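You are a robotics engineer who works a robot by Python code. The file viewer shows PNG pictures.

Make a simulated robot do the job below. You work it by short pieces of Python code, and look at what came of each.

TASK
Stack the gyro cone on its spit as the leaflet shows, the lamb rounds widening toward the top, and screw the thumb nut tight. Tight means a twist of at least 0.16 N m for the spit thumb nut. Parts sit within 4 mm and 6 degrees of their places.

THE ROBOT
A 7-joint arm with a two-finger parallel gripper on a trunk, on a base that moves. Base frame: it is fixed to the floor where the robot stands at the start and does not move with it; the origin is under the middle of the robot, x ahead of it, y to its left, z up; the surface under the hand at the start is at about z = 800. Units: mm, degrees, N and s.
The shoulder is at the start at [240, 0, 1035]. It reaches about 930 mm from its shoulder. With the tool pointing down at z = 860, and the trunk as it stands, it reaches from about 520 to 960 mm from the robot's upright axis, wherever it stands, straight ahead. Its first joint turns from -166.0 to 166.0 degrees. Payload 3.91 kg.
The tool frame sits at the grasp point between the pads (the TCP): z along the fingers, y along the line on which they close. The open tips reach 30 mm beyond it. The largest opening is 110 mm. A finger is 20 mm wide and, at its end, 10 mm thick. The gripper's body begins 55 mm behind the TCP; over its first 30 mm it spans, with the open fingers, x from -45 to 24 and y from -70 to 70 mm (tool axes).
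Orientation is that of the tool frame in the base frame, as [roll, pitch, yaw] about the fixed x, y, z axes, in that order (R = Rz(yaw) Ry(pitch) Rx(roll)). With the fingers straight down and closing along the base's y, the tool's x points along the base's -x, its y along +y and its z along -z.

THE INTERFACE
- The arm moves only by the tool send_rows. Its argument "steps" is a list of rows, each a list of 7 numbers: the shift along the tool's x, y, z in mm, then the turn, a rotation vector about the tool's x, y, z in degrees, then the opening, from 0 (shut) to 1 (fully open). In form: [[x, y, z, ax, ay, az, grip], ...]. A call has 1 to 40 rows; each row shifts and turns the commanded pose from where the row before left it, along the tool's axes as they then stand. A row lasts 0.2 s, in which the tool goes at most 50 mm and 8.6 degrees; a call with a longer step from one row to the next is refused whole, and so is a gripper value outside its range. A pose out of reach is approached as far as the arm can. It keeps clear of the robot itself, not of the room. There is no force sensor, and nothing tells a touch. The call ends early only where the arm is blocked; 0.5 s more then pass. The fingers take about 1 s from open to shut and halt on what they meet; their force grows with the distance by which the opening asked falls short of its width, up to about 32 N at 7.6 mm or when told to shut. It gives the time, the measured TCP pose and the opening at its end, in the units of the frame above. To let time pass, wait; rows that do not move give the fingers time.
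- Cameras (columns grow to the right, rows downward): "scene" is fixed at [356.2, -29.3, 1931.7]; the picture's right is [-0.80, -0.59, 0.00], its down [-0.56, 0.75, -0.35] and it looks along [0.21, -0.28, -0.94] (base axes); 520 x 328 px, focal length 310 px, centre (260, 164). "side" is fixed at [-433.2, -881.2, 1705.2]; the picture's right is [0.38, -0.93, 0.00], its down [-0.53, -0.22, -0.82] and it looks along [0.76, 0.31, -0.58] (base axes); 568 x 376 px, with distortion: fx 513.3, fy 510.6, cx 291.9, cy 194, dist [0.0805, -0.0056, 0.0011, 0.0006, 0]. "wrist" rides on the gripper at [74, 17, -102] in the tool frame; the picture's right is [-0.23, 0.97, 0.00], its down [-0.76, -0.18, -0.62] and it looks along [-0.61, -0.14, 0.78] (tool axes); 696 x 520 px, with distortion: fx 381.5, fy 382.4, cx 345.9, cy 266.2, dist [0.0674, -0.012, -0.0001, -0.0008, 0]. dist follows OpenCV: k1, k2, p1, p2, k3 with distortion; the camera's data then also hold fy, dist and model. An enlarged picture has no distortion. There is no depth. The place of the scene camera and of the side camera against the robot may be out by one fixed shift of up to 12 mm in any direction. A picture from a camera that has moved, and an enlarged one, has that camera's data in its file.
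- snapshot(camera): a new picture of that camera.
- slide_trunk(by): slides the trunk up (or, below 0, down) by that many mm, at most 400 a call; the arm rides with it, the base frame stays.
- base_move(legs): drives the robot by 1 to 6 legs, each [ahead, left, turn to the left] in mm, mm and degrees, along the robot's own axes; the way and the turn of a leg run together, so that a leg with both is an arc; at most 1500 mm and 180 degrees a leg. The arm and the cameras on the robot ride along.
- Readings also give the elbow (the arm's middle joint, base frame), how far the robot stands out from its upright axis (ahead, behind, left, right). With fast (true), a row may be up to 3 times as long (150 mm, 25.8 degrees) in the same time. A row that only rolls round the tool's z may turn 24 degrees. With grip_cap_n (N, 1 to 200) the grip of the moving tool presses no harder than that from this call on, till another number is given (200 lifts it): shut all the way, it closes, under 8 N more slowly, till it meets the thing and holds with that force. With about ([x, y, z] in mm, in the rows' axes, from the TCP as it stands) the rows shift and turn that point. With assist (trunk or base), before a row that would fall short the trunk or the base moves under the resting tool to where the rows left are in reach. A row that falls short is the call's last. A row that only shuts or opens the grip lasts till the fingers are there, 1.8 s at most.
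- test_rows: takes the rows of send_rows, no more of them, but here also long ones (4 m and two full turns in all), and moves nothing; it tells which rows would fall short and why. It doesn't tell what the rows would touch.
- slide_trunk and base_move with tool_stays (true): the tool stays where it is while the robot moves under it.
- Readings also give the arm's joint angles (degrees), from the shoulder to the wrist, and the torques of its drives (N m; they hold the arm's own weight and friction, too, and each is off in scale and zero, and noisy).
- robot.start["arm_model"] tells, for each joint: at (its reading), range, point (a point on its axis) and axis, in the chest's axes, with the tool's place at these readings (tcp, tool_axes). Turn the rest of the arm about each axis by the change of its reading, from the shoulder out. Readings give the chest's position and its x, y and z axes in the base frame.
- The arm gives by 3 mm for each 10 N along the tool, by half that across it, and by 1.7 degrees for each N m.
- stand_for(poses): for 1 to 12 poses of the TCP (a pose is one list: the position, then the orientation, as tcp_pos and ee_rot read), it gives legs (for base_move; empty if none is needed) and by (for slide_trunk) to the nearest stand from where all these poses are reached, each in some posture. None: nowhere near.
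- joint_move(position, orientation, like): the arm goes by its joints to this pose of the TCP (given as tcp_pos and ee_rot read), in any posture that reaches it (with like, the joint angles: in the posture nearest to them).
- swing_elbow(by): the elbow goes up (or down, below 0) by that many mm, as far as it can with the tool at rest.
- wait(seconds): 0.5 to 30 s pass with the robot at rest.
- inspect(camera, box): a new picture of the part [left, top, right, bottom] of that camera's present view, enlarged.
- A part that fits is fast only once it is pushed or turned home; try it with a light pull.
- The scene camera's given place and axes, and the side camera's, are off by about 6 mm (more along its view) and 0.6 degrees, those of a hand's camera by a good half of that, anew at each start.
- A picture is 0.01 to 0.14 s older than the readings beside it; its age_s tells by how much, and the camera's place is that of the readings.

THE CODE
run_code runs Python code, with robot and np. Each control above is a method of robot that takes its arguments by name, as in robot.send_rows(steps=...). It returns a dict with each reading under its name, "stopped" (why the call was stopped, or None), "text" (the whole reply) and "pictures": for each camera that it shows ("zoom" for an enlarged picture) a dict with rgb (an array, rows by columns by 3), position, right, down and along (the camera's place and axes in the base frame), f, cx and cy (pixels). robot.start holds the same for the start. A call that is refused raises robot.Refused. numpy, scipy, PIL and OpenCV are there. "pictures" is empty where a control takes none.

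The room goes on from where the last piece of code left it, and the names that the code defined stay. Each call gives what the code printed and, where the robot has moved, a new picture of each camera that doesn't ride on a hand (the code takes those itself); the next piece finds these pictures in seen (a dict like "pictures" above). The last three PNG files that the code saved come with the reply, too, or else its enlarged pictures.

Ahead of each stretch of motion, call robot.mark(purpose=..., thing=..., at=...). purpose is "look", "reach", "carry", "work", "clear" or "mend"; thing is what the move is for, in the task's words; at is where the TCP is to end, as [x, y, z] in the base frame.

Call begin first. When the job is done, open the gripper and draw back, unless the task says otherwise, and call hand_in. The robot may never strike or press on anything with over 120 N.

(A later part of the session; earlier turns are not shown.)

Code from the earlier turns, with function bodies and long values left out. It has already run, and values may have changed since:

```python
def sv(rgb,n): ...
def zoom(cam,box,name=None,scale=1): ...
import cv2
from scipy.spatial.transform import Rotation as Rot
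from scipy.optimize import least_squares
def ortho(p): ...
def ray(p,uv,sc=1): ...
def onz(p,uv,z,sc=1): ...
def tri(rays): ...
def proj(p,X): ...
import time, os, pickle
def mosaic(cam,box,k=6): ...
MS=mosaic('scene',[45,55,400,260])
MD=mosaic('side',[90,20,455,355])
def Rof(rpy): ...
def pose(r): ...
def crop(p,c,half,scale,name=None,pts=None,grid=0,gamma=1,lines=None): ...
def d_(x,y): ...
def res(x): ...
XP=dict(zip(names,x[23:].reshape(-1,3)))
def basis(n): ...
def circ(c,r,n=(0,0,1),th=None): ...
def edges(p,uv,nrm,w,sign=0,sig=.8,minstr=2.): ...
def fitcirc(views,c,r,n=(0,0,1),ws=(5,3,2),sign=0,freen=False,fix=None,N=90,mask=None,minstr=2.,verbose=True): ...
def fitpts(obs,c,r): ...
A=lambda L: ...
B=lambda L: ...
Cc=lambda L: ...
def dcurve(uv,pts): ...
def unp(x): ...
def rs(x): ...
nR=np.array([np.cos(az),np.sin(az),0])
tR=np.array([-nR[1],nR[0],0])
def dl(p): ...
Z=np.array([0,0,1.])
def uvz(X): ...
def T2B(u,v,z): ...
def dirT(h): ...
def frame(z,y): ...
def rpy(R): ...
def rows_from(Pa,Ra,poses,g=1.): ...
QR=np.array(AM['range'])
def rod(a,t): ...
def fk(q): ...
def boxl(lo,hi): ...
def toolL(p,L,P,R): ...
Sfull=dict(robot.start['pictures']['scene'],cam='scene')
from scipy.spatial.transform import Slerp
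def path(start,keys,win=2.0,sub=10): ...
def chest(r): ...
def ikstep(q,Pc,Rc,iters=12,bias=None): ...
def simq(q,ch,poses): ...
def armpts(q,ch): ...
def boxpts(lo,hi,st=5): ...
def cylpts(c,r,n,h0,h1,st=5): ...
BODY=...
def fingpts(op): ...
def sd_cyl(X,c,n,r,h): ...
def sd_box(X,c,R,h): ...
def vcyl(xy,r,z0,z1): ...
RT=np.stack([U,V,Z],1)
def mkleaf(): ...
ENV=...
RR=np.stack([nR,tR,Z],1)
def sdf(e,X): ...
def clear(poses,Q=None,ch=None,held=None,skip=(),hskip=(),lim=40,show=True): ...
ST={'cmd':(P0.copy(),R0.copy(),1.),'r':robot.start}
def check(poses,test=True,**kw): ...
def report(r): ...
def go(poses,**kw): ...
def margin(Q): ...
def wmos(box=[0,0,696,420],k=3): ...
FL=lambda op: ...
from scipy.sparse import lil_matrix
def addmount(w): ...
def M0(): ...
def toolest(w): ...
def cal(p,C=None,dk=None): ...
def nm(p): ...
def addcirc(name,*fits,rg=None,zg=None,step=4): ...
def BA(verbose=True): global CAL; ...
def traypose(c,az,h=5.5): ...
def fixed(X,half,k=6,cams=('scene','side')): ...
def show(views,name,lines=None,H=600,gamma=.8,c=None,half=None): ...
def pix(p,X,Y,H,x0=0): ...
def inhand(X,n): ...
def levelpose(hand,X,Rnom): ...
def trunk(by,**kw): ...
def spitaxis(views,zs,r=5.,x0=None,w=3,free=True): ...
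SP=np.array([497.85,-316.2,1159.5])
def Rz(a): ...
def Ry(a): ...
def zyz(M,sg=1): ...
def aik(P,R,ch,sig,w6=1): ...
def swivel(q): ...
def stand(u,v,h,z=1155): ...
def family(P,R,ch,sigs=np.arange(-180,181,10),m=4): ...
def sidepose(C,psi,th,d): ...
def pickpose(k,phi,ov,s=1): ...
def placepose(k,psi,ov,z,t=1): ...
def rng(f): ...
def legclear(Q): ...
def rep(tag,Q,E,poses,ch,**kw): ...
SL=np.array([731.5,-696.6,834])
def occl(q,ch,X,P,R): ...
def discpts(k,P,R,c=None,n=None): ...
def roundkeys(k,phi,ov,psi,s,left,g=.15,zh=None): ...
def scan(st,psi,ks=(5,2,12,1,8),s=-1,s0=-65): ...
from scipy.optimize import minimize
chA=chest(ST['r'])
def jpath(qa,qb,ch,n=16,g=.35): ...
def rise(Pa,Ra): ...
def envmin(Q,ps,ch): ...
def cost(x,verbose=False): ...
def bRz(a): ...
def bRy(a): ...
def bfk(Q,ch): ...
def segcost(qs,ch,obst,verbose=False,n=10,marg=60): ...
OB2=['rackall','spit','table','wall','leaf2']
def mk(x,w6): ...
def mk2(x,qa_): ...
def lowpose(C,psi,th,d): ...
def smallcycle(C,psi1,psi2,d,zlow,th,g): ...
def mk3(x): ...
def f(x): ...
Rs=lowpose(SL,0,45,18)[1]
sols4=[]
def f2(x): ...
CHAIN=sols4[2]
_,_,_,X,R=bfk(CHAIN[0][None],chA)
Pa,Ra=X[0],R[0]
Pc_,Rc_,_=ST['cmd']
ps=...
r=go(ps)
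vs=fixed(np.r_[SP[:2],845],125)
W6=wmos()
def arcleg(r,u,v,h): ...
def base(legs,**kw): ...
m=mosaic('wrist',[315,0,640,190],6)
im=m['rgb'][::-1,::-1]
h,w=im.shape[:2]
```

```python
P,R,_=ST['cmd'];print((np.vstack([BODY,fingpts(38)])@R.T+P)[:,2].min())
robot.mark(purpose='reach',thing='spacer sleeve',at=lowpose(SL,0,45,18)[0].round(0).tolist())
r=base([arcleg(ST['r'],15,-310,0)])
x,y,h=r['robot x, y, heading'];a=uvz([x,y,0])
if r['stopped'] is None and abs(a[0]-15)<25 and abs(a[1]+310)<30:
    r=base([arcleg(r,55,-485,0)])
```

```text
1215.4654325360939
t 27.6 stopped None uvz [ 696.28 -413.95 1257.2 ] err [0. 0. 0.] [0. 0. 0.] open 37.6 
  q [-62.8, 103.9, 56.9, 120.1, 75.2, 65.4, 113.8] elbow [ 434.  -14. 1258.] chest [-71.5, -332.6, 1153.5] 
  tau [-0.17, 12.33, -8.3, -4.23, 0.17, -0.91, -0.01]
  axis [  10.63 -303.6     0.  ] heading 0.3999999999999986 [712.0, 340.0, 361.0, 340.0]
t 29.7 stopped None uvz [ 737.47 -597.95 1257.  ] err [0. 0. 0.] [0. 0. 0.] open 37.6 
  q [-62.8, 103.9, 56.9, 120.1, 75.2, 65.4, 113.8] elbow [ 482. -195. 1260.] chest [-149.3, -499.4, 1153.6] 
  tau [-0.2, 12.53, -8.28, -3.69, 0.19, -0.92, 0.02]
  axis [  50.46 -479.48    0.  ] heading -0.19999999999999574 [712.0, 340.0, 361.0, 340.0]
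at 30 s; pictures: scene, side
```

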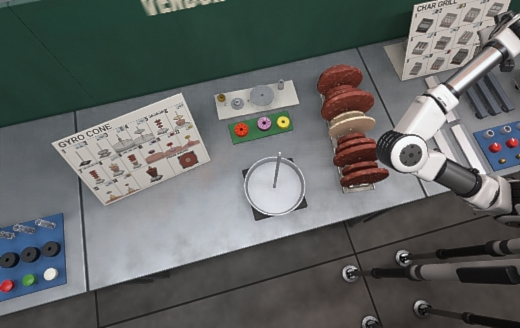

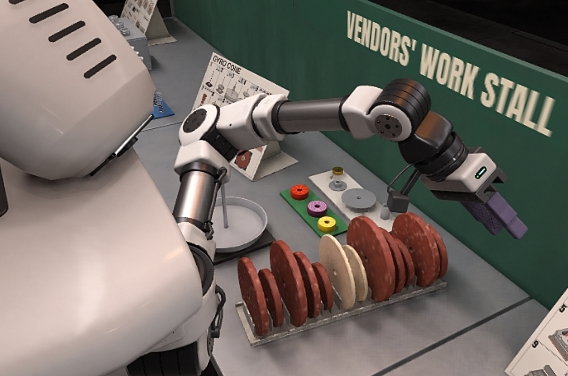

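```python
P,R=pose(ST['r']);vs=fixed(P,60,cams=('side',))
show(vs,'a.png',[l@R.T+P for l in FL(37.6)],gamma=.6)
chN=chest(ST['r']);qa=np.array(ST['r']['joint angles']);print(bfk(qa[None],chN)[3][0]-P)
ENV['rackall']=('b',nR*767-tR*180+Z*900,RR,np.array([235,85,95]))
def mk2(x,qa_):
    qc=aik(T2B(*x[-3:]*4),Rs,chN,-53,-1);return None if qc is None else [qa_]+list(x[:-3].reshape(-1,7))+[qc]
def f(x):
    qs=mk2(x,qa)
    if qs is None: return 1e5
    return segcost(qs,chN,OB2,marg=62)+np.linalg.norm(T2B(*x[-3:]*4)-SL)+.1*max(0,1060-x[-1]*4)**2+sum(2*max(0,40-q[3])**2 for q in qs[1:])+2*max(0,x[-3]*4-990)**2*.1
s=minimize(f,np.r_[np.ravel(CHAIN[1:4]),985/4,-150/4,1070/4],method='BFGS',options=dict(maxiter=150));CH2=mk2(s.x,qa);segcost(CH2,chN,OB2,True)
ENV.pop('rackall')
for a,b in zip(CH2[:-1],CH2[1:]):
    Q,ps,dev,sink,L=jpath(a,b,chN,14);print('leg %.0f'%legclear(Q),margin(Q).round(0));clear(ps,Q,chN,lim=75)
```

```text
[1.45 0.64 0.07]
dev 54 sink 0 L 183 rot 88 clear 62 to [-64.  84.  85. 113.  97. -34. 103.] [ 846. -538. 1296.] sw 98 tool z [ 0.48 -0.58  0.66] elb [ 483. -177. 1118.]
dev 57 sink 0 L 240 rot 88 clear 60 to [ -13.   85.   68.   40.   83. -107.   70.] [ 947. -431. 1343.] sw 112 tool z [-0.22  0.57  0.79] elb [ 653. -434. 1134.]
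dev 49 sink 0 L 234 rot 86 clear 60 to [  14.   80.  -26.   47.   93. -101.   46.] [ 959. -347. 1189.] sw -153 tool z [-0.05  0.87 -0.49] elb [ 648. -555. 1125.]
dev 52 sink 0 L 299 rot 84 clear 61 to [  -7.  112. -121.   61.   80.  -57.   76.] [ 991. -132. 1059.] sw -52 tool z [ 0.71 -0.   -0.71] elb [ 630. -415. 1271.]
leg 88 [100.  20.  62.  27.  67.  50.  58.]
  clear: 
leg 88 [100.  39.  62.  34.  67.   8.  69.]
  clear: fore-leaf2 59@13, fore-wall 63@13, upper-d3 69@5, fore-d3 69@5
leg 153 [150.  39.  79.  38.  71.   8. 102.]
  clear: fore-leaf2 53@13, fore-wall 63@0, upper-leaf2 71@13
leg 124 [150.  12.  26.  45.  71.  14.  96.]
  clear: fore-leaf2 53@0, upper-leaf2 71@0
at 30 s; pictures: a.png
```

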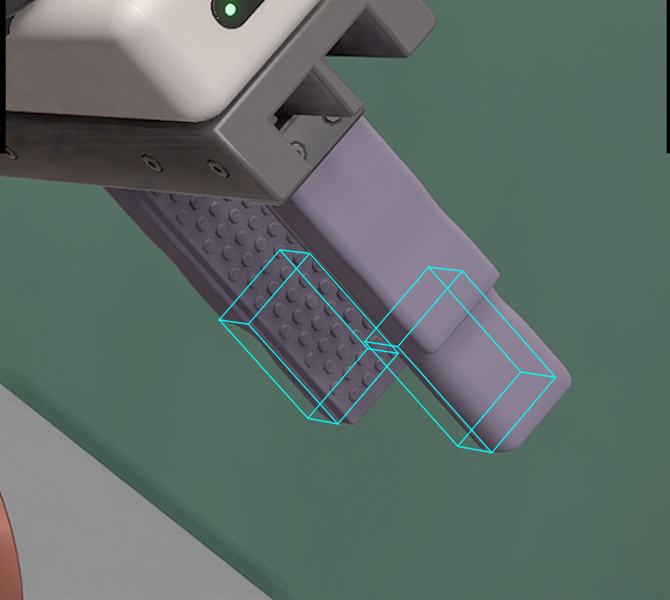

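```python
print('neighbour leaflet',uvz(onz(cal(Sfull),(403,80),800)),uvz(onz(cal(Sfull),(415,5),1063)))
def jmove(q):
    ch=chest(ST['r']);_,_,_,X,R=bfk(np.array(q)[None],ch);t0=ST['r']['t']
    r=robot.joint_move(position=X[0].tolist(),orientation=rpy(R[0]).tolist(),like=[float(a) for a in q]);ST['r']=r;ST['cmd']=(X[0],R[0],ST['cmd'][2]);report(r)
    d=np.array(r['joint angles'])-q;print('  dq',d.round(1),'dt %.1f'%(r['t']-t0));return r['stopped'] is None and np.abs(d).max()<10
for q in CH2[1:]:
    if not jmove(q): print(ST['r']['text']);break
```

```text
neighbour leaflet [ 910.04 -611.2   800.  ] [1058.26 -602.69 1063.  ]
Traceback (most recent call last):
  File "code52", line 8, in <module>
    if not jmove(q): print(ST['r']['text']);break
           ~~~~~^^^
  File "code52", line 5, in jmove
    r=robot.joint_move(position=X[0].tolist(),orientation=rpy(R[0]).tolist(),like=[float(a) for a in q]);ST['r']=r;ST['cmd']=(X[0],R[0],ST['cmd'][2]);report(r)
Refused: it found no way there; nothing moved
at 30 s; pictures: scene, side
```

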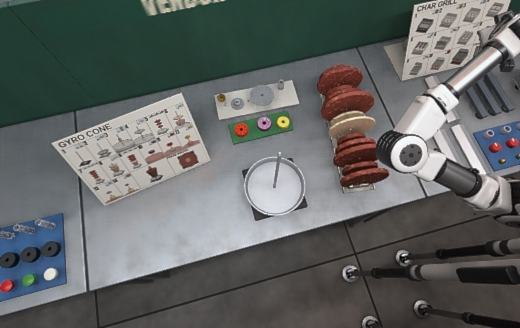

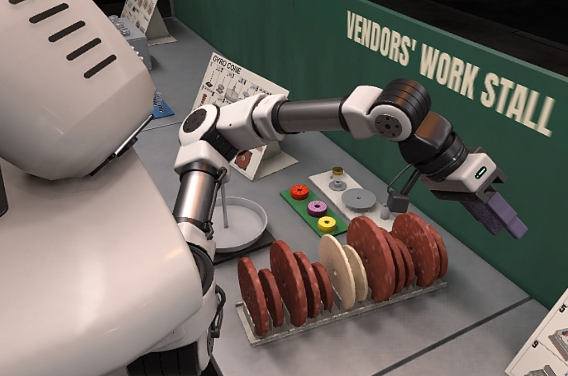

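```python
P,R,g=ST['cmd']
for k in range(1,5):
    ps=sum([jpath(a,b,chN,14)[1][1:] for a,b in zip(CH2[:k],CH2[1:k+1])],[])
    ps=ps[::-1][::2][::-1] if len(ps)>40 else ps
    try: print(k,robot.test_rows(steps=rows_from(P,R,ps))['text'])
    except Exception as e: print(k,e)
    Q,E=simq(qa,chN,ps);print('   sim',E.max().round(1),Q[-1].round(0),int(swivel(Q[-1])))
print(robot.stand_for(poses=[list(map(float,np.r_[bfk(q[None],chN)[3][0],rpy(bfk(q[None],chN)[4][0])])) for q in CH2[1:]]))
print([rpy(bfk(q[None],chN)[4][0]) for q in CH2],ST['r']['ee_rot'])
```

```text
1 every row is in reach
   sim 0.0 [-40.  42.  39. 113.  65.  20. 164.] 154
2 would fall short: row 17, 18, 19, 20, 21, 22, 23, 24, 25, 26 (row 17: joint 7 at its end (1 is at the shoulder); short by 6.0 mm and 2.0 degrees; another posture of the arm reaches the last pose; with assist the robot looks for a place from which the rows are in reach)
   sim 439.9 [  54.  100. -101.   73.   92.   84.  171.] -75
3 would fall short: row 17, 18, 19, 20, 21, 22, 23, 24, 25, 26, 27, 28, 29, 30, 31, 32, 33, 34, 35, 36, 37, 38, 39 (row 17: joint 7 at its end (1 is at the shoulder); short by 6.0 mm and 2.0 degrees; another posture of the arm reaches the last pose; with assist the robot looks for a place from which the rows are in reach)
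   sim 439.9 [  20.  124. -147.   59.   41.   75.  171.] -27
4 would fall short: row 9, 10, 11, 12, 13, 14, 15, 16, 17, 18, 19, 20, 21, 22, 23, 24, 25, 26 (row 9: joint 7 at its end (1 is at the shoulder); short by 27.0 mm and 8.0 degrees; another posture of the arm reaches the last pose; with assist the robot looks for a place from which the rows are in reach)
   sim 458.6 [  -5.  123. -139.   76.   90.  -29.   86.] -33
{'stopped': None, 'text': 'legs: [[150.0, 375.0, 0.0], [0.0, 0.0, -15.0]]\nby: 0.0', 'legs': [[150.0, 375.0, 0.0], [0.0, 0.0, -15.0]], 'by': 0.0, 'pictures': {}}
[array([-142.42,   30.37,  150.38]), array([ -47.46,   13.44, -167.18]), array([  34.87,  -16.03, -176.05]), array([120.1 , -13.07, 137.1 ]), array([-180. ,   45. ,  141.4])] [-142.4, 30.4, 150.3]
at 30 s; pictures: scene, side
```

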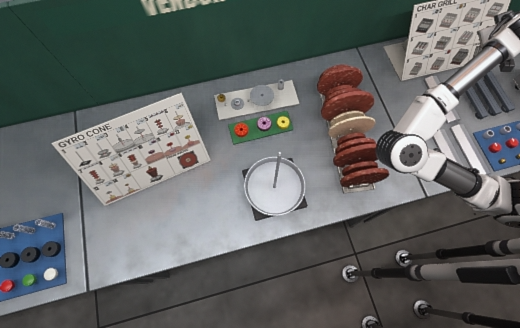

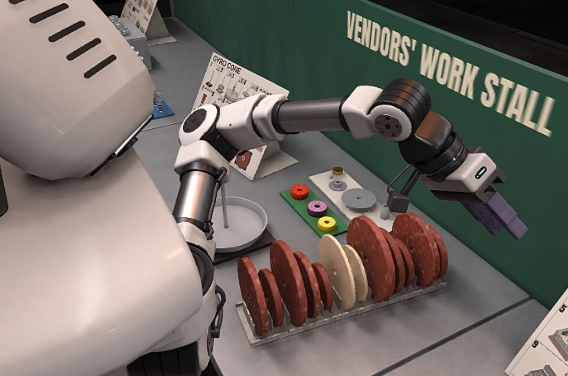

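```python
qh=CH2[0]+(CH2[1]-CH2[0])*.5;print(qh.round(0))
try: ok=jmove(qh)
except robot.Refused as e: print('refused',e)
```

```text
[-64.  94.  71. 116.  86.  16. 109.]
t 32.0 stopped None uvz [ 833.49 -607.15 1291.6 ] err [ 0.03 -0.82  0.74] [-0.1  -0.1  -0.17] open 37.6 
  q [-68.9, 116.7, 84.1, 116.4, 103.9, -8.7, 76.8] elbow [ 442. -200. 1319.] chest [-150.1, -500.8, 1152.4] 
  tau [0.33, 12.29, -9.13, -4.55, -0.15, -0.96, 0.01]
  dq [ -5.3  22.8  13.3   0.   17.6 -24.4 -31.7] dt 2.3
at 32 s; pictures: scene, side
```

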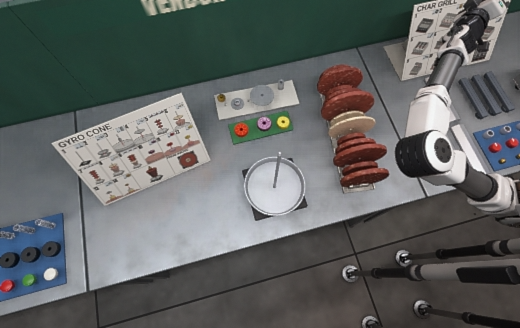

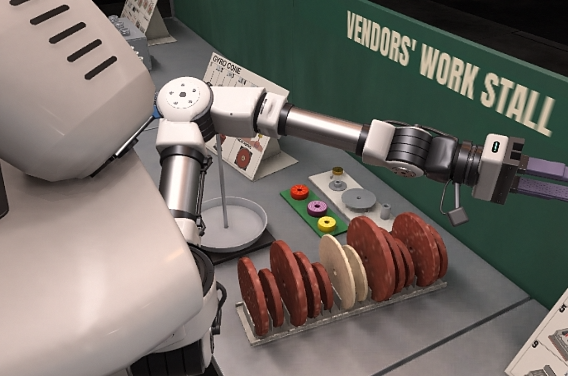

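```python
def bjac(Q):
    n=len(Q);Rm=np.tile(np.eye(3),(n,1,1));ax=[];pt=[];p=np.zeros((n,3))
    for i in range(7):
        if i==3: p=p+Rm@np.array([35.2,0,-360])
        if i==4: p=p+Rm@np.array([-35.2,0,-360])
        ax.append(Rm@(np.array([0,0,-1.]) if i%2==0 else np.array([0,-1.,0])));pt.append(p);Rm=Rm@(bRz(-Q[:,i]) if i%2==0 else bRy(-Q[:,i]))
    ax=np.stack(ax,2);pt=np.stack(pt,2);return np.concatenate([np.cross(ax,(p[:,:,None]-pt),axis=1)/300,ax],1)
def bnull(Q):
    J=bjac(Q);N=np.stack([(-1)**i*np.linalg.det(np.delete(J,i,2)) for i in range(7)],1);return N/np.sqrt((N*N).sum(1)+1e-6)[:,None]
def horiz(Qi,ch,obst,endres,marg=55,jm=14,wrot=2.2,nfev=60,q6min=0):
    """joint path that a least-motion controller reproduces from its tool poses"""
    n=len(Qi)-1;q0=Qi[0]
    def res(x):
        Q=np.vstack([q0,x.reshape(-1,7)]);dQ=np.diff(Q,axis=0);S,E,W,X,R=bfk(Q,ch)
        pts=np.stack([(S+E)/2,E,(2*E+W)/3,(E+2*W)/3,W,X-R[:,:,2]*80,X+R[:,:,2]*15],1)[1:];r=np.array([65,65,55,50,55,85,35])
        m=np.min([sdf(ENV[k],pts.reshape(-1,3)) for k in obst],0).reshape(n,7)-r
        dR=(R[1:]-R[:-1]).reshape(n,9)*57.3/2**.5;mg=np.minimum(Q-QR[:,0],QR[:,1]-Q)[1:]
        blk=np.hstack([np.diff(X,axis=0),wrot*dR,dQ*.8,40*(bnull((Q[1:]+Q[:-1])/2)*dQ).sum(1)[:,None],3*np.maximum(0,marg-m),12*np.maximum(0,jm-mg),8*np.maximum(0,38-Q[1:,3:4]),8*np.maximum(0,np.minimum(q6min,8+6*np.arange(1,n+1))[:,None]+Q[1:,5:6])*(q6min>0)])
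        return np.r_[blk.ravel(),endres(Q[-1],X[-1],R[-1])]
    x0=Qi[1:].ravel();r0=res(x0);ne=len(endres(Qi[-1],np.zeros(3),np.eye(3)));k=(len(r0)-ne)//n
    sp=lil_matrix((len(r0),len(x0)),dtype=int)
    for i in range(n): sp[i*k:(i+1)*k,max(0,i-1)*7:(i+1)*7]=1
    sp[n*k:,-7:]=1
    from scipy.optimize._numdiff import approx_derivative,group_columns
    sp=sp.tocsr();gr=group_columns(sp)
    s=least_squares(res,x0,jac=lambda x:approx_derivative(res,x,method='2-point',sparsity=(sp,gr)).toarray(),max_nfev=nfev);return np.vstack([q0,s.x.reshape(-1,7)]),s.cost
def q2poses(Q,ch,g): _,_,_,X,R=bfk(Q,ch);return [(X[i],R[i],g) for i in range(len(Q))]
def plen(ps): return round(sum(np.linalg.norm(a[0]-b[0]) for a,b in zip(ps[:-1],ps[1:]))),round(sum(np.degrees(Rot.from_matrix(a[1].T@b[1]).magnitude()) for a,b in zip(ps[:-1],ps[1:])))
ENV['leaf2']=('b',T2B(1000,-830,930),RT,np.array([110,235,135]))
ENV['rackall']=('b',nR*767-tR*180+Z*900,RR,np.array([235,85,95]))
chN=chest(ST['r']);qa=np.array(ST['r']['joint angles']);Pend=T2B(975,-100,1000)
def endres(q,X,R): return np.r_[(X-Pend)*[1,1,.7],(R-Rs).ravel()*57.3*8,(swivel(q)+58)*2]
def interpq(nodes,n):
    nodes=np.array(nodes,float);s=np.r_[0,np.cumsum(np.linalg.norm(np.diff(nodes,axis=0),axis=1))];t=np.linspace(0,s[-1],n+1);return np.stack([np.interp(t,s,nodes[:,i]) for i in range(7)],1)
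qe=aik(Pend,Rs,chN,-58,-1);HS=[]
for nodes in([qa,CH2[1],CH2[2],CH2[3],qe],[qa,[-55,95,60,90,20,-50,60],[-30,80,0,65,0,-70,40],[-5,85,-60,60,30,-75,50],qe]):
    t0=time.time();Qh,c=horiz(interpq(nodes,26),chN,OB2,endres,q6min=30,nfev=120);ps=q2poses(Qh,chN,.345);Qs,E=simq(qa,chN,ps[1:]);HS.append(Qh)
    print('cost %.0f'%c,time.time()-t0,plen(ps),'simerr',np.abs(Qs-Qh[1:]).max(0).round(0))
    for i in range(0,27,3): print('  ',Qh[i].round(0),int(swivel(Qh[i])),uvz(ps[i][0]).round(0),uvz(ps[i][1][:,2]),uvz(armpts(Qh[i],chN)[3]).round(0))
    print('  end',Qh[-1].round(0),int(swivel(Qh[-1])),uvz(ps[-1][0]).round(0))
ENV.pop('rackall')
```

```text
cost 31376 3.1861915588378906 (706, 351) simerr [0. 1. 1. 0. 1. 1. 1.]
   [-69. 117.  84. 116. 104.  -9.  77.] 69 [ 833. -608. 1290.] [ 0.6 -0.8 -0. ] [ 444. -200. 1317.]
   [-58.  87.  79. 102. 114. -28. 104.] 99 [ 885. -559. 1335.] [ 0.43 -0.67  0.6 ] [ 518. -201. 1141.]
   [-38.  82.  73.  69. 124. -65. 105.] 108 [ 936. -508. 1377.] [ 0.05 -0.38  0.93] [ 599. -294. 1114.]
   [-15.  78.  52.  46. 110. -88. 114.] 129 [ 960. -453. 1372.] [-0.12  0.35  0.93] [ 647. -422. 1099.]
   [ -3.  81.  30.  42.  88. -98. 118.] 149 [ 965. -391. 1342.] [-0.06  0.91  0.4 ] [ 656. -485. 1124.]
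   [  -1.   85.    8.   46.   67. -101.  115.] 171 [ 976. -324. 1301.] [ 0.11  0.95 -0.29] [ 657. -488. 1155.]
   [  -3.   85.  -14.   55.   48. -101.  108.] -164 [ 979. -258. 1247.] [ 0.33  0.6  -0.73] [ 656. -460. 1152.]
   [  -5.   83.  -36.   63.   34. -101.   95.] -142 [ 970. -202. 1181.] [ 0.52  0.17 -0.84] [ 653. -434. 1134.]
   [ -6.  79. -55.  67.  25. -94.  77.] -125 [ 966. -150. 1107.] [ 0.69 -0.03 -0.72] [ 648. -422. 1106.]
  end [ -7.  79. -63.  64.  26. -86.  59.] -119 [ 970. -115. 1056.]
cost 31374 4.676104307174683 (707, 352) simerr [0. 1. 1. 0. 1. 1. 1.]
   [-69. 117.  84. 116. 104.  -9.  77.] 69 [ 833. -608. 1290.] [ 0.6 -0.8 -0. ] [ 444. -200. 1317.]
   [-56.  86.  79. 100. 114. -30. 104.] 99 [ 889. -561. 1336.] [ 0.42 -0.66  0.62] [ 524. -206. 1137.]
   [-34.  82.  72.  64. 124. -69. 104.] 109 [ 943. -513. 1377.] [ 0.01 -0.33  0.94] [ 612. -315. 1113.]
   [-13.  78.  50.  46. 107. -89. 115.] 131 [ 962. -458. 1367.] [-0.1   0.43  0.9 ] [ 649. -435. 1097.]
   [ -2.  81.  28.  43.  86. -98. 118.] 151 [ 968. -394. 1337.] [-0.03  0.94  0.33] [ 656. -492. 1125.]
   [  -0.   85.    6.   47.   65. -101.  115.] 173 [ 978. -326. 1297.] [ 0.15  0.93 -0.34] [ 657. -490. 1153.]
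   [  -3.   84.  -15.   57.   47. -101.  108.] -163 [ 980. -261. 1243.] [ 0.36  0.56 -0.74] [ 656. -461. 1149.]
   [  -5.   82.  -37.   64.   33. -101.   96.] -141 [ 970. -204. 1177.] [ 0.54  0.14 -0.83] [ 653. -436. 1131.]
   [ -5.  79. -55.  68.  25. -94.  77.] -125 [ 966. -151. 1104.] [ 0.69 -0.03 -0.72] [ 648. -424. 1105.]
  end [ -7.  79. -63.  64.  26. -86.  59.] -118 [ 971. -115. 1054.]
at 32 s; pictures: none, as the robot has not moved
```

```python
def densekeys(Qh,ch,g,i0,i1,mm=40,dg=8.0):
    Qd=np.stack([np.interp(np.linspace(i0,i1,(i1-i0)*2+1),np.arange(len(Qh)),Qh[:,i]) for i in range(7)],1);ps=q2poses(Qd,ch,g)
    dP=ST['cmd'][0]-ps[0][0];dR=ST['cmd'][1]@ps[0][1].T;n=len(ps)
    return [(p[0]+dP*(1-i/n),Rot.from_rotvec(Rot.from_matrix(dR).as_rotvec()*(1-i/n)).as_matrix()@p[1],g,mm,dg) for i,p in enumerate(ps)][1:]
Qh=HS[0];g=38/110
ps=path(ST['cmd'],densekeys(Qh,chN,g,0,8),win=1);Q=check(ps,lim=70);print(Qh[8].round(0))
if np.abs(Q[-1]-Qh[8]).max()<12: r=go(ps);print(np.array(r['joint angles'])-Q[-1])
```

```text
rows 15 max 18.1 mm 7.6 deg ik err 0.1 q end [-20.  80.  59.  47. 117. -84. 110.] elbow [ 642. -394. 1105.]
  clear: upper-d3 57@9, fore-d3 57@9
  test: every row is in reach
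[-20.  80.  60.  47. 117. -84. 110.]
t 35.5 stopped None uvz [ 958.29 -473.36 1380.1 ] err [ 0.9  -0.31  0.  ] [0.07 0.23 0.05] open 37.6 
  q [-20.1, 80.2, 60.6, 47.0, 115.9, -84.5, 109.7] elbow [ 644. -393. 1106.] chest [-149.5, -499.7, 1152.3] 
  tau [-0.52, 23.83, -5.73, 3.37, -0.04, 0.11, 0.0]
[-0.18  0.64  1.5  -0.25 -1.38 -0.47  0.19]
at 35 s; pictures: scene, side
```

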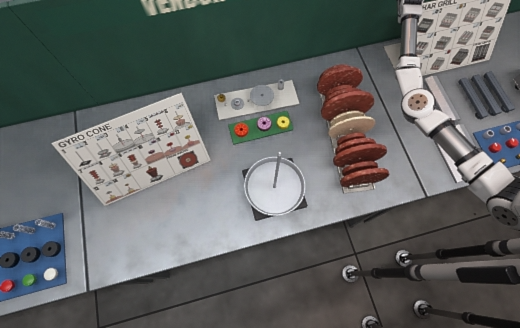

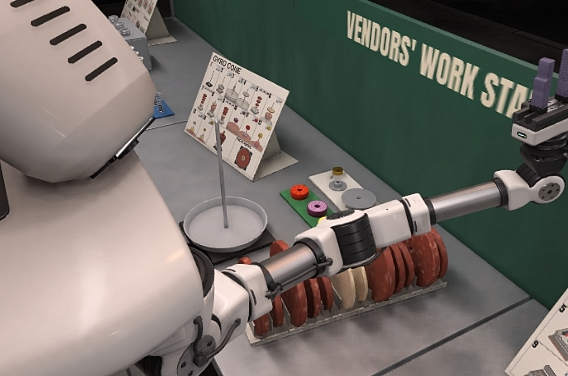

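```python
keys=densekeys(Qh,chN,g,8,26);keys[-1]=(keys[-1][0],Rs)+keys[-1][2:]
ps=path(ST['cmd'],keys,win=1.5);Q=check(ps,lim=70)
if np.abs(Q[-1]-Qh[-1]).max()<12 and len(ps)<=40:
    r=go(ps);print(np.array(r['joint angles'])-Q[-1],swivel(r['joint angles']))
    P,R,_=ST['cmd'];P1,R1=lowpose(SL,0,45,18)
    for s0 in(-75,-65,-55,-48):
        q=aik(P,R,chN,s0,-1);p2=path(ST['cmd'],[(P1-R1[:,2]*50+Z*15,R1,g,40,7),(P1,R1,g,20,7)]);Q2,E=simq(q,chN,p2)
        rep('s0 %d dz %.0f'%(s0,armpts(q,chN)[3][2]-r['elbow'][2]),Q2,E,p2,chN,skip=('sleeve','table'),lim=60)
```

```text
rows 33 max 20.0 mm 7.8 deg ik err 0.0 q end [ -8.  78. -61.  64.  25. -87.  58.] elbow [ 644. -408. 1093.]
  clear: 
  test: every row is in reach
t 42.4 stopped None uvz [ 969.17 -116.25 1056.5 ] err [-1.3  -1.5   0.49] [ 0.  -0.1  0.2] open 37.6 
  q [-7.7, 77.2, -60.0, 64.4, 24.6, -87.0, 57.3] elbow [ 641. -410. 1090.] chest [-151.4, -500.3, 1154.8] 
  tau [0.14, 23.1, 6.51, 3.81, -0.61, 0.27, 0.01]
[-0.1  -0.59  0.51  0.54 -0.78 -0.27 -0.22] -122.12944238980437
s0 -75 dz 128 err 0 marg [148.  23.  38.  38. 103.  45.  88.] sw [-74, -74, -74, -74, -75] leg 137 qend [ -16.   83. -108.   40.   53.  -54.   78.]
  clear: fing-plate 12@9, fing-mat 12@9, fore-d8 24@9, body-lemon 25@9, fing-pin3 26@9, fore-d6 32@9, body-plate 39@9, fing-platehub 40@9, body-matg 44@9, fore-d3 53@9, body-platehub 53@9, body-onion 58@9
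s0 -65 dz 154 err 0 marg [146.  18.  29.  38.  95.  50.  84.] sw [-64, -64, -64, -64, -65] leg 131 qend [ -18.   86. -117.   40.   60.  -51.   81.]
  clear: fing-plate 12@9, fing-mat 12@9, body-lemon 25@9, fing-pin3 26@9, fore-d8 29@9, body-plate 39@9, fore-d6 40@9, fing-platehub 40@9, body-matg 44@9, body-platehub 53@9, body-onion 58@9
s0 -55 dz 178 err 0 marg [145.  13.  20.  38.  88.  55.  82.] sw [-54, -54, -54, -54, -55] leg 125 qend [ -19.   88. -126.   40.   68.  -48.   83.]
  clear: fing-plate 12@9, fing-mat 12@9, body-lemon 25@9, fing-pin3 26@9, fore-d8 33@9, body-plate 39@9, fing-platehub 40@9, body-matg 44@9, fore-d6 47@9, body-platehub 53@9, body-onion 58@9
s0 -48 dz 194 err 0 marg [143.  10.  14.  38.  82.  59.  80.] sw [-47, -47, -46, -47, -49] leg 122 qend [ -21.   90. -133.   40.   74.  -46.   84.]
  clear: fing-plate 12@9, fing-mat 12@9, body-lemon 25@9, fing-pin3 26@9, fore-d8 37@9, body-plate 39@9, fing-platehub 40@9, body-matg 44@9, fore-d6 52@9, body-platehub 53@9, body-onion 58@9
at 42 s; pictures: scene, side
```

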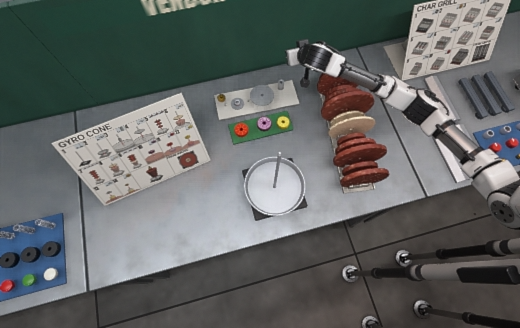

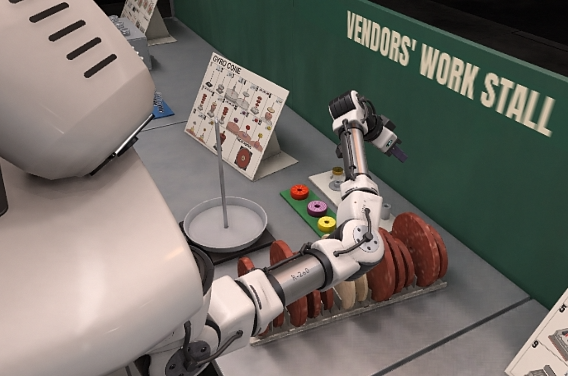

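```python
def swing(by):
    r=robot.swing_elbow(by=by);ST['r']=r;report(r);print('  swivel',swivel(r['joint angles']));return r
r=swing(180)
W7=wmos();addmount(W7);c7=cal(W7)
def overl(c):
    L=[circ(XP['sleeve'],6.4),circ(XP['sleeve'],13),circ(XP['plate'],50),circ(XP['plate'],6.35),circ(XP['lemon'],6.4),circ(XP['onion'],7),circ(XP['tomato'],6.4),circ(XP['washer'],6.4),circ(XP['nut'],4.3)]
    return [proj(c,l) for l in L]
crop(c7,(1028,623),(1028,623),.7,'a.png',lines=overl(c7),grid=200)
```

```text
t 44.2 stopped None uvz [ 969.52 -115.72 1057.7 ] err [-0.96 -0.97  1.69] [ 0.21 -0.2   0.11] open 37.6 
  q [-7.1, 111.3, -118.2, 64.3, 76.3, -60.4, 79.9] elbow [ 629. -414. 1269.] chest [-151.4, -500.2, 1154.4] 
  tau [0.06, 22.27, 6.57, -5.37, -0.59, -0.06, -0.09]
  swivel -55.41185480058252
at 44 s; pictures: scene, side, a.png
```

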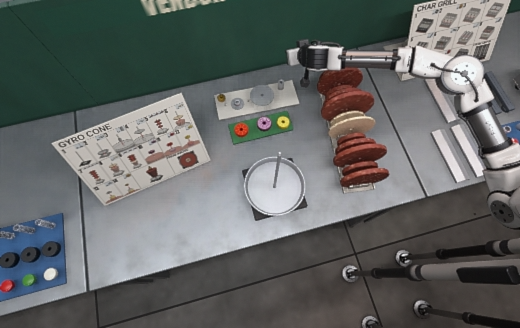

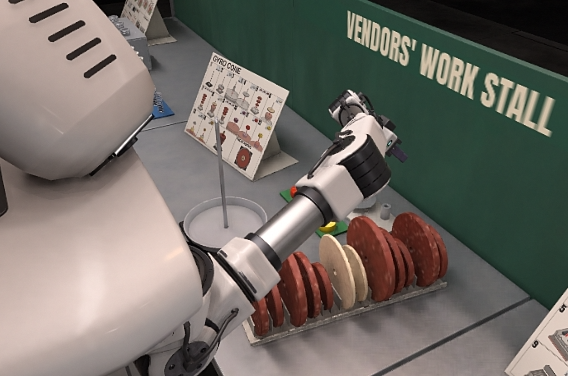

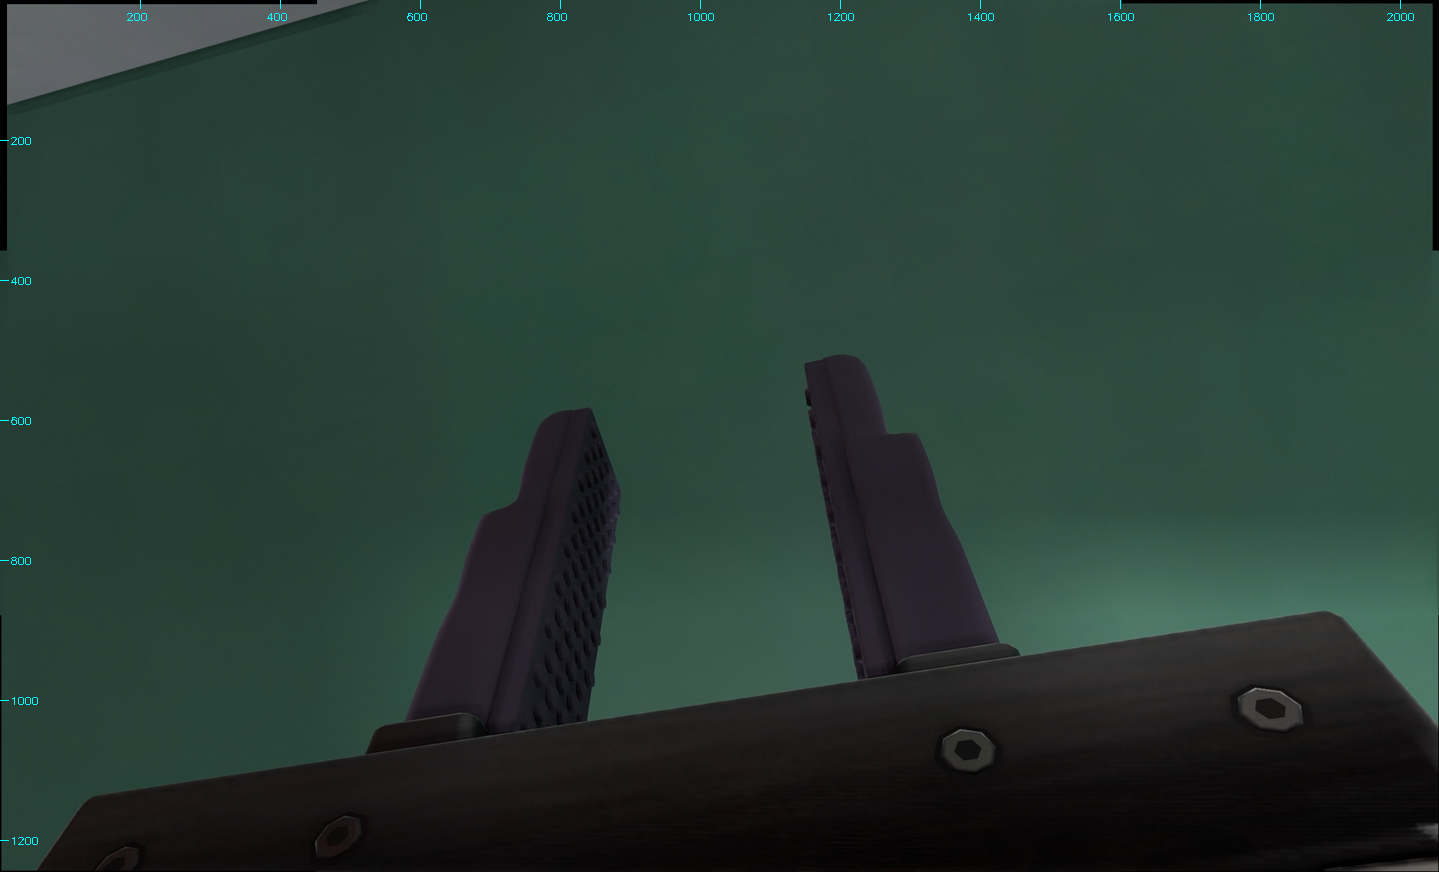

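```python
print({k:XP[k].round(1).tolist() for k in('sleeve','plate','lemon','onion','tomato','washer','nut')})
SL=np.r_[XP['sleeve'][:2],835];P1,R1=lowpose(SL,0,45,18);g=40/110
ps=path(ST['cmd'],[(P1-R1[:,2]*70+Z*12,R1,g,40,7),(P1-R1[:,2]*48,R1,g,18,7)]);Q=check(ps,lim=45)
r=go(ps)
W8=wmos();addmount(W8);c8=cal(W8)
crop(c8,(1028,623),(1028,623),.7,'a.png',lines=overl(c8),grid=200)
P,R=c8['T'];S8=fixed(SL+Z*20,90);show(S8,'b.png',[l@R.T+P for l in FL(r['opening'])]+[circ(XP['sleeve'],13)],H=560);print(P-ST['cmd'][0])
```

```text
{'sleeve': [732.2, -695.2, 848.5], 'plate': [766.5, -607.9, 829.0], 'lemon': [625.6, -558.6, 827.3], 'onion': [683.8, -509.6, 827.8], 'tomato': [740.9, -433.1, 827.6], 'washer': [831.8, -523.8, 822.8], 'nut': [897.4, -501.8, 824.3]}
rows 8 max 37.0 mm 0.0 deg ik err 0.1 q end [ -15.   96. -126.   56.   65.  -53.   91.] elbow [ 635. -367. 1169.]
  clear: fing-sleeve 22@7, fing-plate 25@7, fing-pin3 40@7
  test: every row is in reach
t 46.1 stopped None uvz [959.1  -88.08 880.2 ] err [-0.16 -1.55 -1.47] [-0.07 -0.1  -0.17] open 40.1 
  q [-13.9, 95.0, -124.1, 57.2, 63.2, -54.6, 91.2] elbow [ 640. -374. 1166.] chest [-150.2, -500.2, 1152.3] 
  tau [0.28, 24.16, 5.71, -3.68, -0.74, -0.05, 0.0]
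[-1.16 -0.84 -1.22]
at 46 s; pictures: scene, side, a.png, b.png
```

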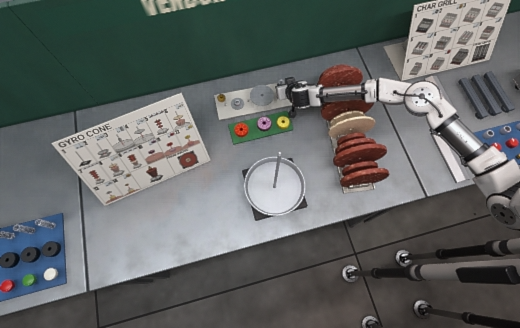

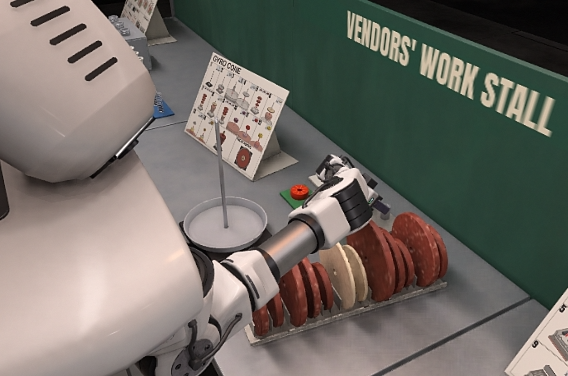

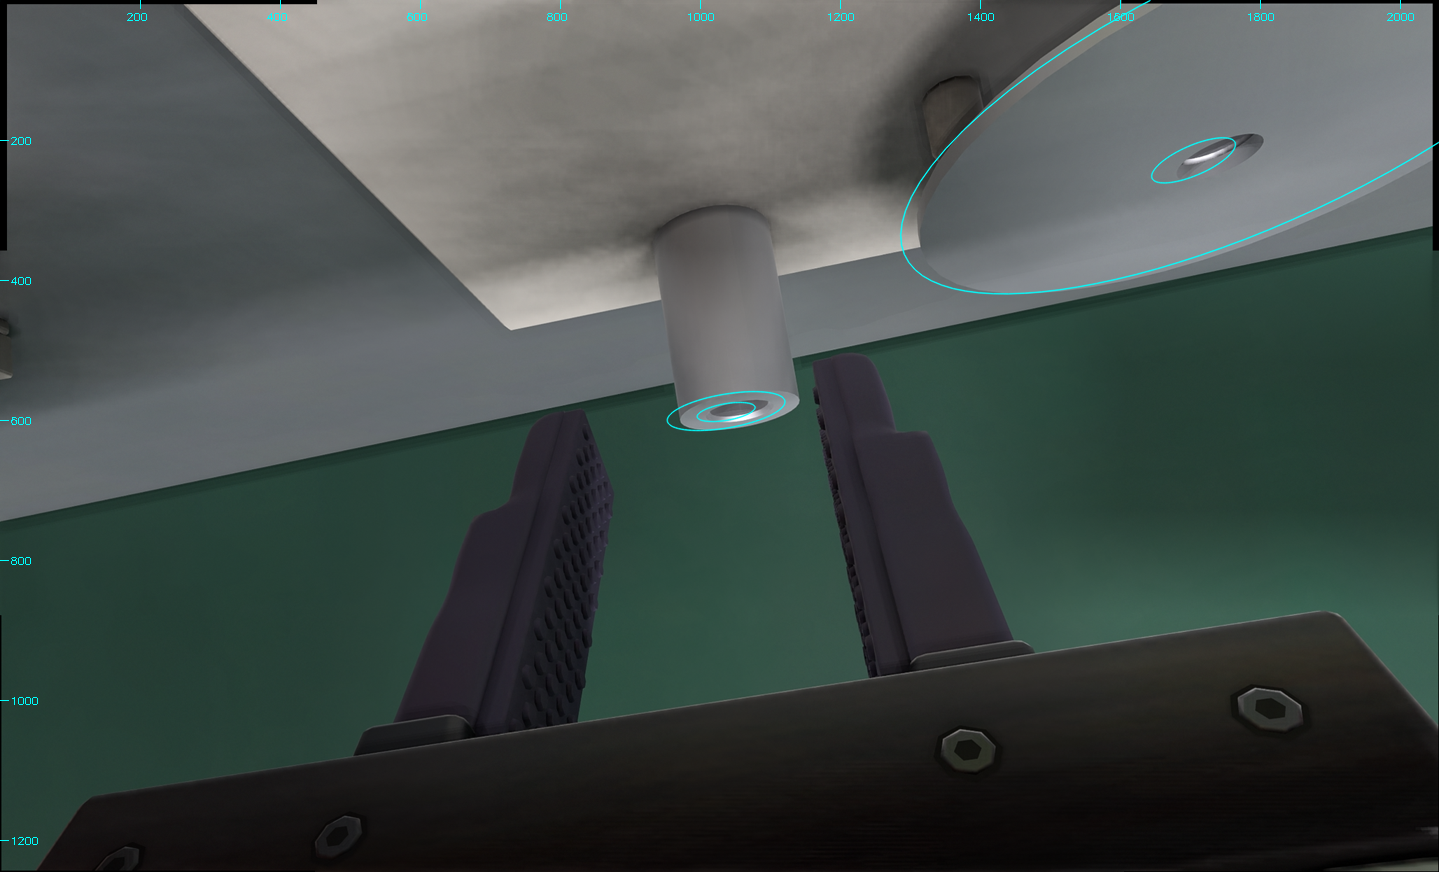

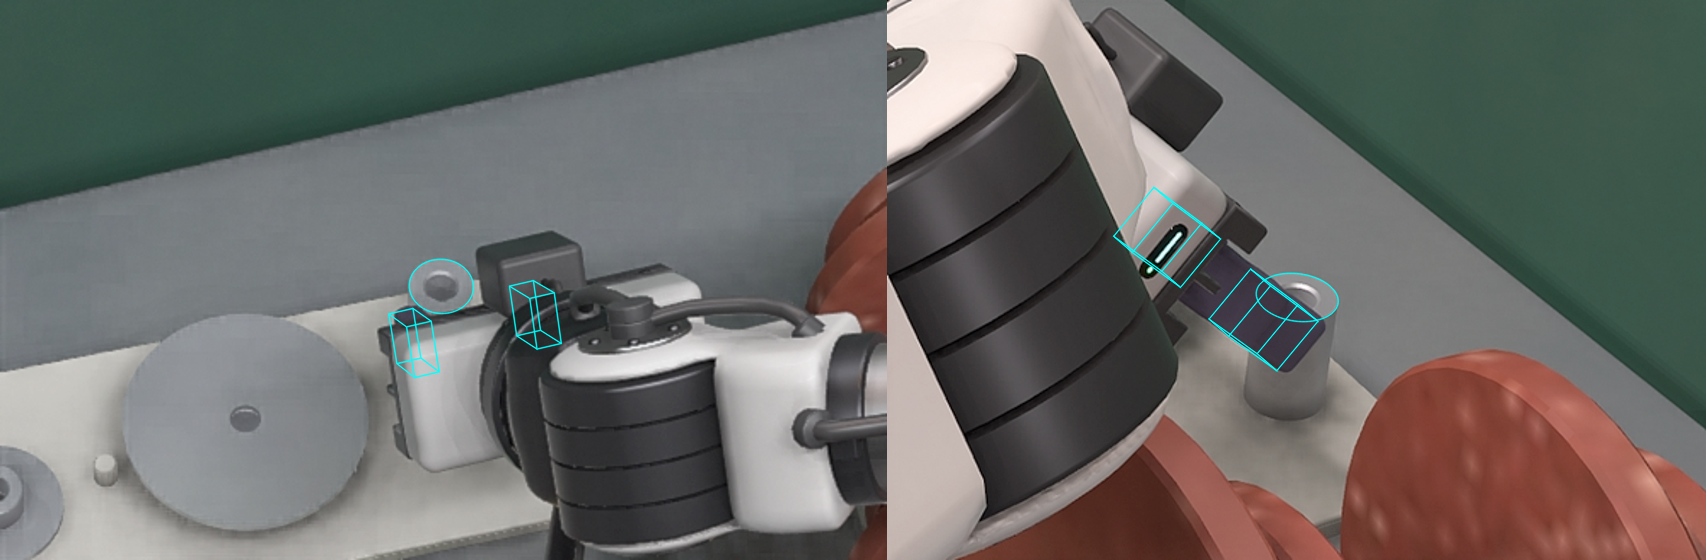

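```python
cS,cD=cal(MS),cal(MD)
fs=fitcirc([cS,cD],XP['sleeve'],13,ws=(3,2));fp=fitcirc([cS,cD],XP['plate'],50.1,ws=(3,2));fph=fitcirc([cS,cD],fp[0],6.35,ws=(2,1.5))
s0=onz(c8,(739.5/.7,410/.7),fs[0][2]);p0_=onz(c8,(1221/.7,156/.7),fp[0][2]);print(uvz(s0-fs[0]),uvz(p0_-fp[0]))
ws_=fitcirc([c8],fs[0]+T2B(-2,3,0),13,ws=(8,4,2),fix={'r':13.0},minstr=1.5)
wp=fitcirc([c8],fp[0]+T2B(-2,3,0),50.05,ws=(8,4,2),fix={'r':50.05},N=200,minstr=1)
wh=fitcirc([c8],fp[0]+T2B(-2,3,0),6.35,ws=(8,4,2),fix={'r':6.35},minstr=1)
print(uvz(ws_[0]-fs[0]),uvz(wp[0]-fp[0]),uvz(wh[0]-fp[0]))
crop(c8,(1450,330),(600,330),1.2,'a.png',lines=[proj(c8,circ(ws_[0],13)),proj(c8,circ(ws_[0]-Z*45,13)),proj(c8,circ(wp[0],50.05)),proj(c8,circ(wh[0],6.35))],grid=100)
```

```text
c [ 732.21 -695.2   848.73] r 13.02 n  pts [76, 85] med 0.08
c [ 766.56 -607.73  829.56] r 50.15 n  pts [84, 77] med 0.20
c [ 766.65 -607.82  829.61] r 6.34 n  pts [90, 88] med 0.04
[-0.16  3.01  0.  ] [-0.53  4.13  0.  ]
c [ 732.46 -691.39  849.61] r 13.00 n  pts [88] med 0.05
c [ 767.17 -604.31  830.35] r 50.05 n  pts [118] med 0.13
c [ 766.08 -604.03  830.82] r 6.35 n  pts [79] med 0.05
[-2.18  3.13  0.88] [-1.65  3.05  0.79] [-2.68  2.59  1.26]
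at 46 s; pictures: a.png
```

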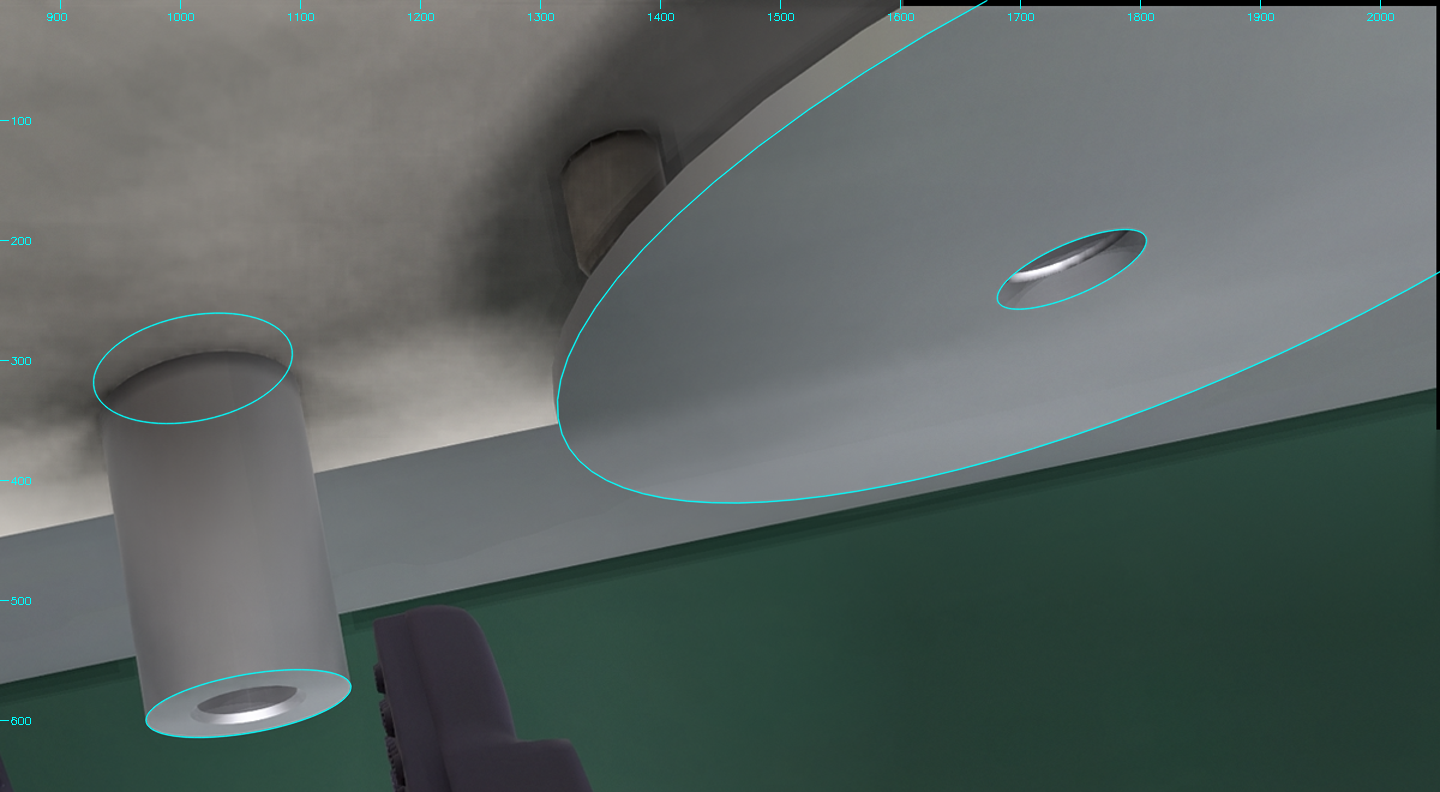

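```python
off=ST['cmd'][0]-c8['T'][0]
P1,R1=lowpose(np.r_[ws_[0][:2],835.5],0,45,18);P1=P1+off
ps=path(ST['cmd'],[(P1-R1[:,2]*34+Z*0,R1,g,12,7),(P1,R1,g,12,7)],win=1.5);Q=check(ps,skip=('sleeve',),lim=30)
ps+=[(P1,R1,g),(P1,R1,0)]
r=go(ps)
W9=wmos([150,40,560,330],3);addmount(W9);c9=cal(W9);P,R=c9['T']
t=fitcirc([c9],ws_[0],13,ws=(6,3,2),fix={'r':13.0},minstr=1.5)
crop(c9,(600,430),(600,430),.8,'a.png',lines=[proj(c9,circ(ws_[0],13)),proj(c9,circ(ws_[0]-Z*40,13))],grid=100)
HAND=inhand(ws_[0]+off,Z);print(HAND)
HELD=cylpts(HAND[0],13,HAND[1],-40,0)
def carrysmall(Ph,Rh,lift=55,g=0):
    Pc_,Rc_,_=ST['cmd'];mid=Ph+(Pc_-Ph)*[.28,.28,0]+Z*8;Rm=Slerp([0,1],Rot.from_matrix([Rc_,Rh]))(.75).as_matrix()
    return path(ST['cmd'],[(Pc_+Z*lift,Rc_,g,25,7),(mid,Rm,g,42,6),(Ph+Z*8,Rh,g,30,6),(Ph,Rh,g,8,6)],win=3)
Ph,Rh=levelpose(HAND,SP+Z*50+T2B(-1,2,0),lowpose(SP,50,45,18)[1])
ps=carrysmall(Ph,Rh);Q=check(ps,held=HELD,skip=('sleeve',),hskip=('mat','table'));print(margin(Q).round(0),[int(swivel(q)) for q in Q])
```

```text
rows 6 max 10.3 mm 0.0 deg ik err 0.0 q end [ -19.   88. -123.   40.   66.  -49.   82.] elbow [ 624. -339. 1118.]
  clear: fing-plate 6@5, fing-mat 15@5, fing-table 21@5, fing-pin3 22@3, body-lemon 26@5
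  test: every row is in reach
t 48.4 stopped None uvz [991.98 -83.59 850.  ] err [ 0.55 -1.6   0.55] [-0.  -0.1 -0.2] open 24.2 
  q [-19.3, 87.3, -122.3, 39.7, 65.1, -50.0, 81.8] elbow [ 622. -340. 1118.] chest [-150.3, -500.3, 1152.3] 
  tau [-0.65, 25.16, 4.79, -4.2, -0.47, 0.14, -0.15]
c [ 733.12 -691.15  850.16] r 13.00 n  pts [66] med 0.04
(array([-9.98, -0.  ,  8.02]), array([-0.71, -0.  , -0.71]))
rows 21 max 41.6 mm 3.5 deg ik err 0.0 q end [ -9. 124. -86. 101.  82. -67.  71.] elbow [ 583. -403. 1354.]
  clear: held-spit 12@20, fing-mat 20@0, fing-spit 20@20, held-plate 25@1, fing-plate 25@0, fing-table 26@0, body-lemon 31@0, held-pin3 35@0, fing-pin3 39@0, fore-d8 39@0
  test: every row is in reach
[145.   0.  25.  38.  82.  47.  87.] [-60, -60, -60, -59, -59, -58, -58, -57, -57, -57, -57, -56, -60, -62, -64, -65, -64, -64, -64, -64, -64]
at 48 s; pictures: scene, side, a.png
```

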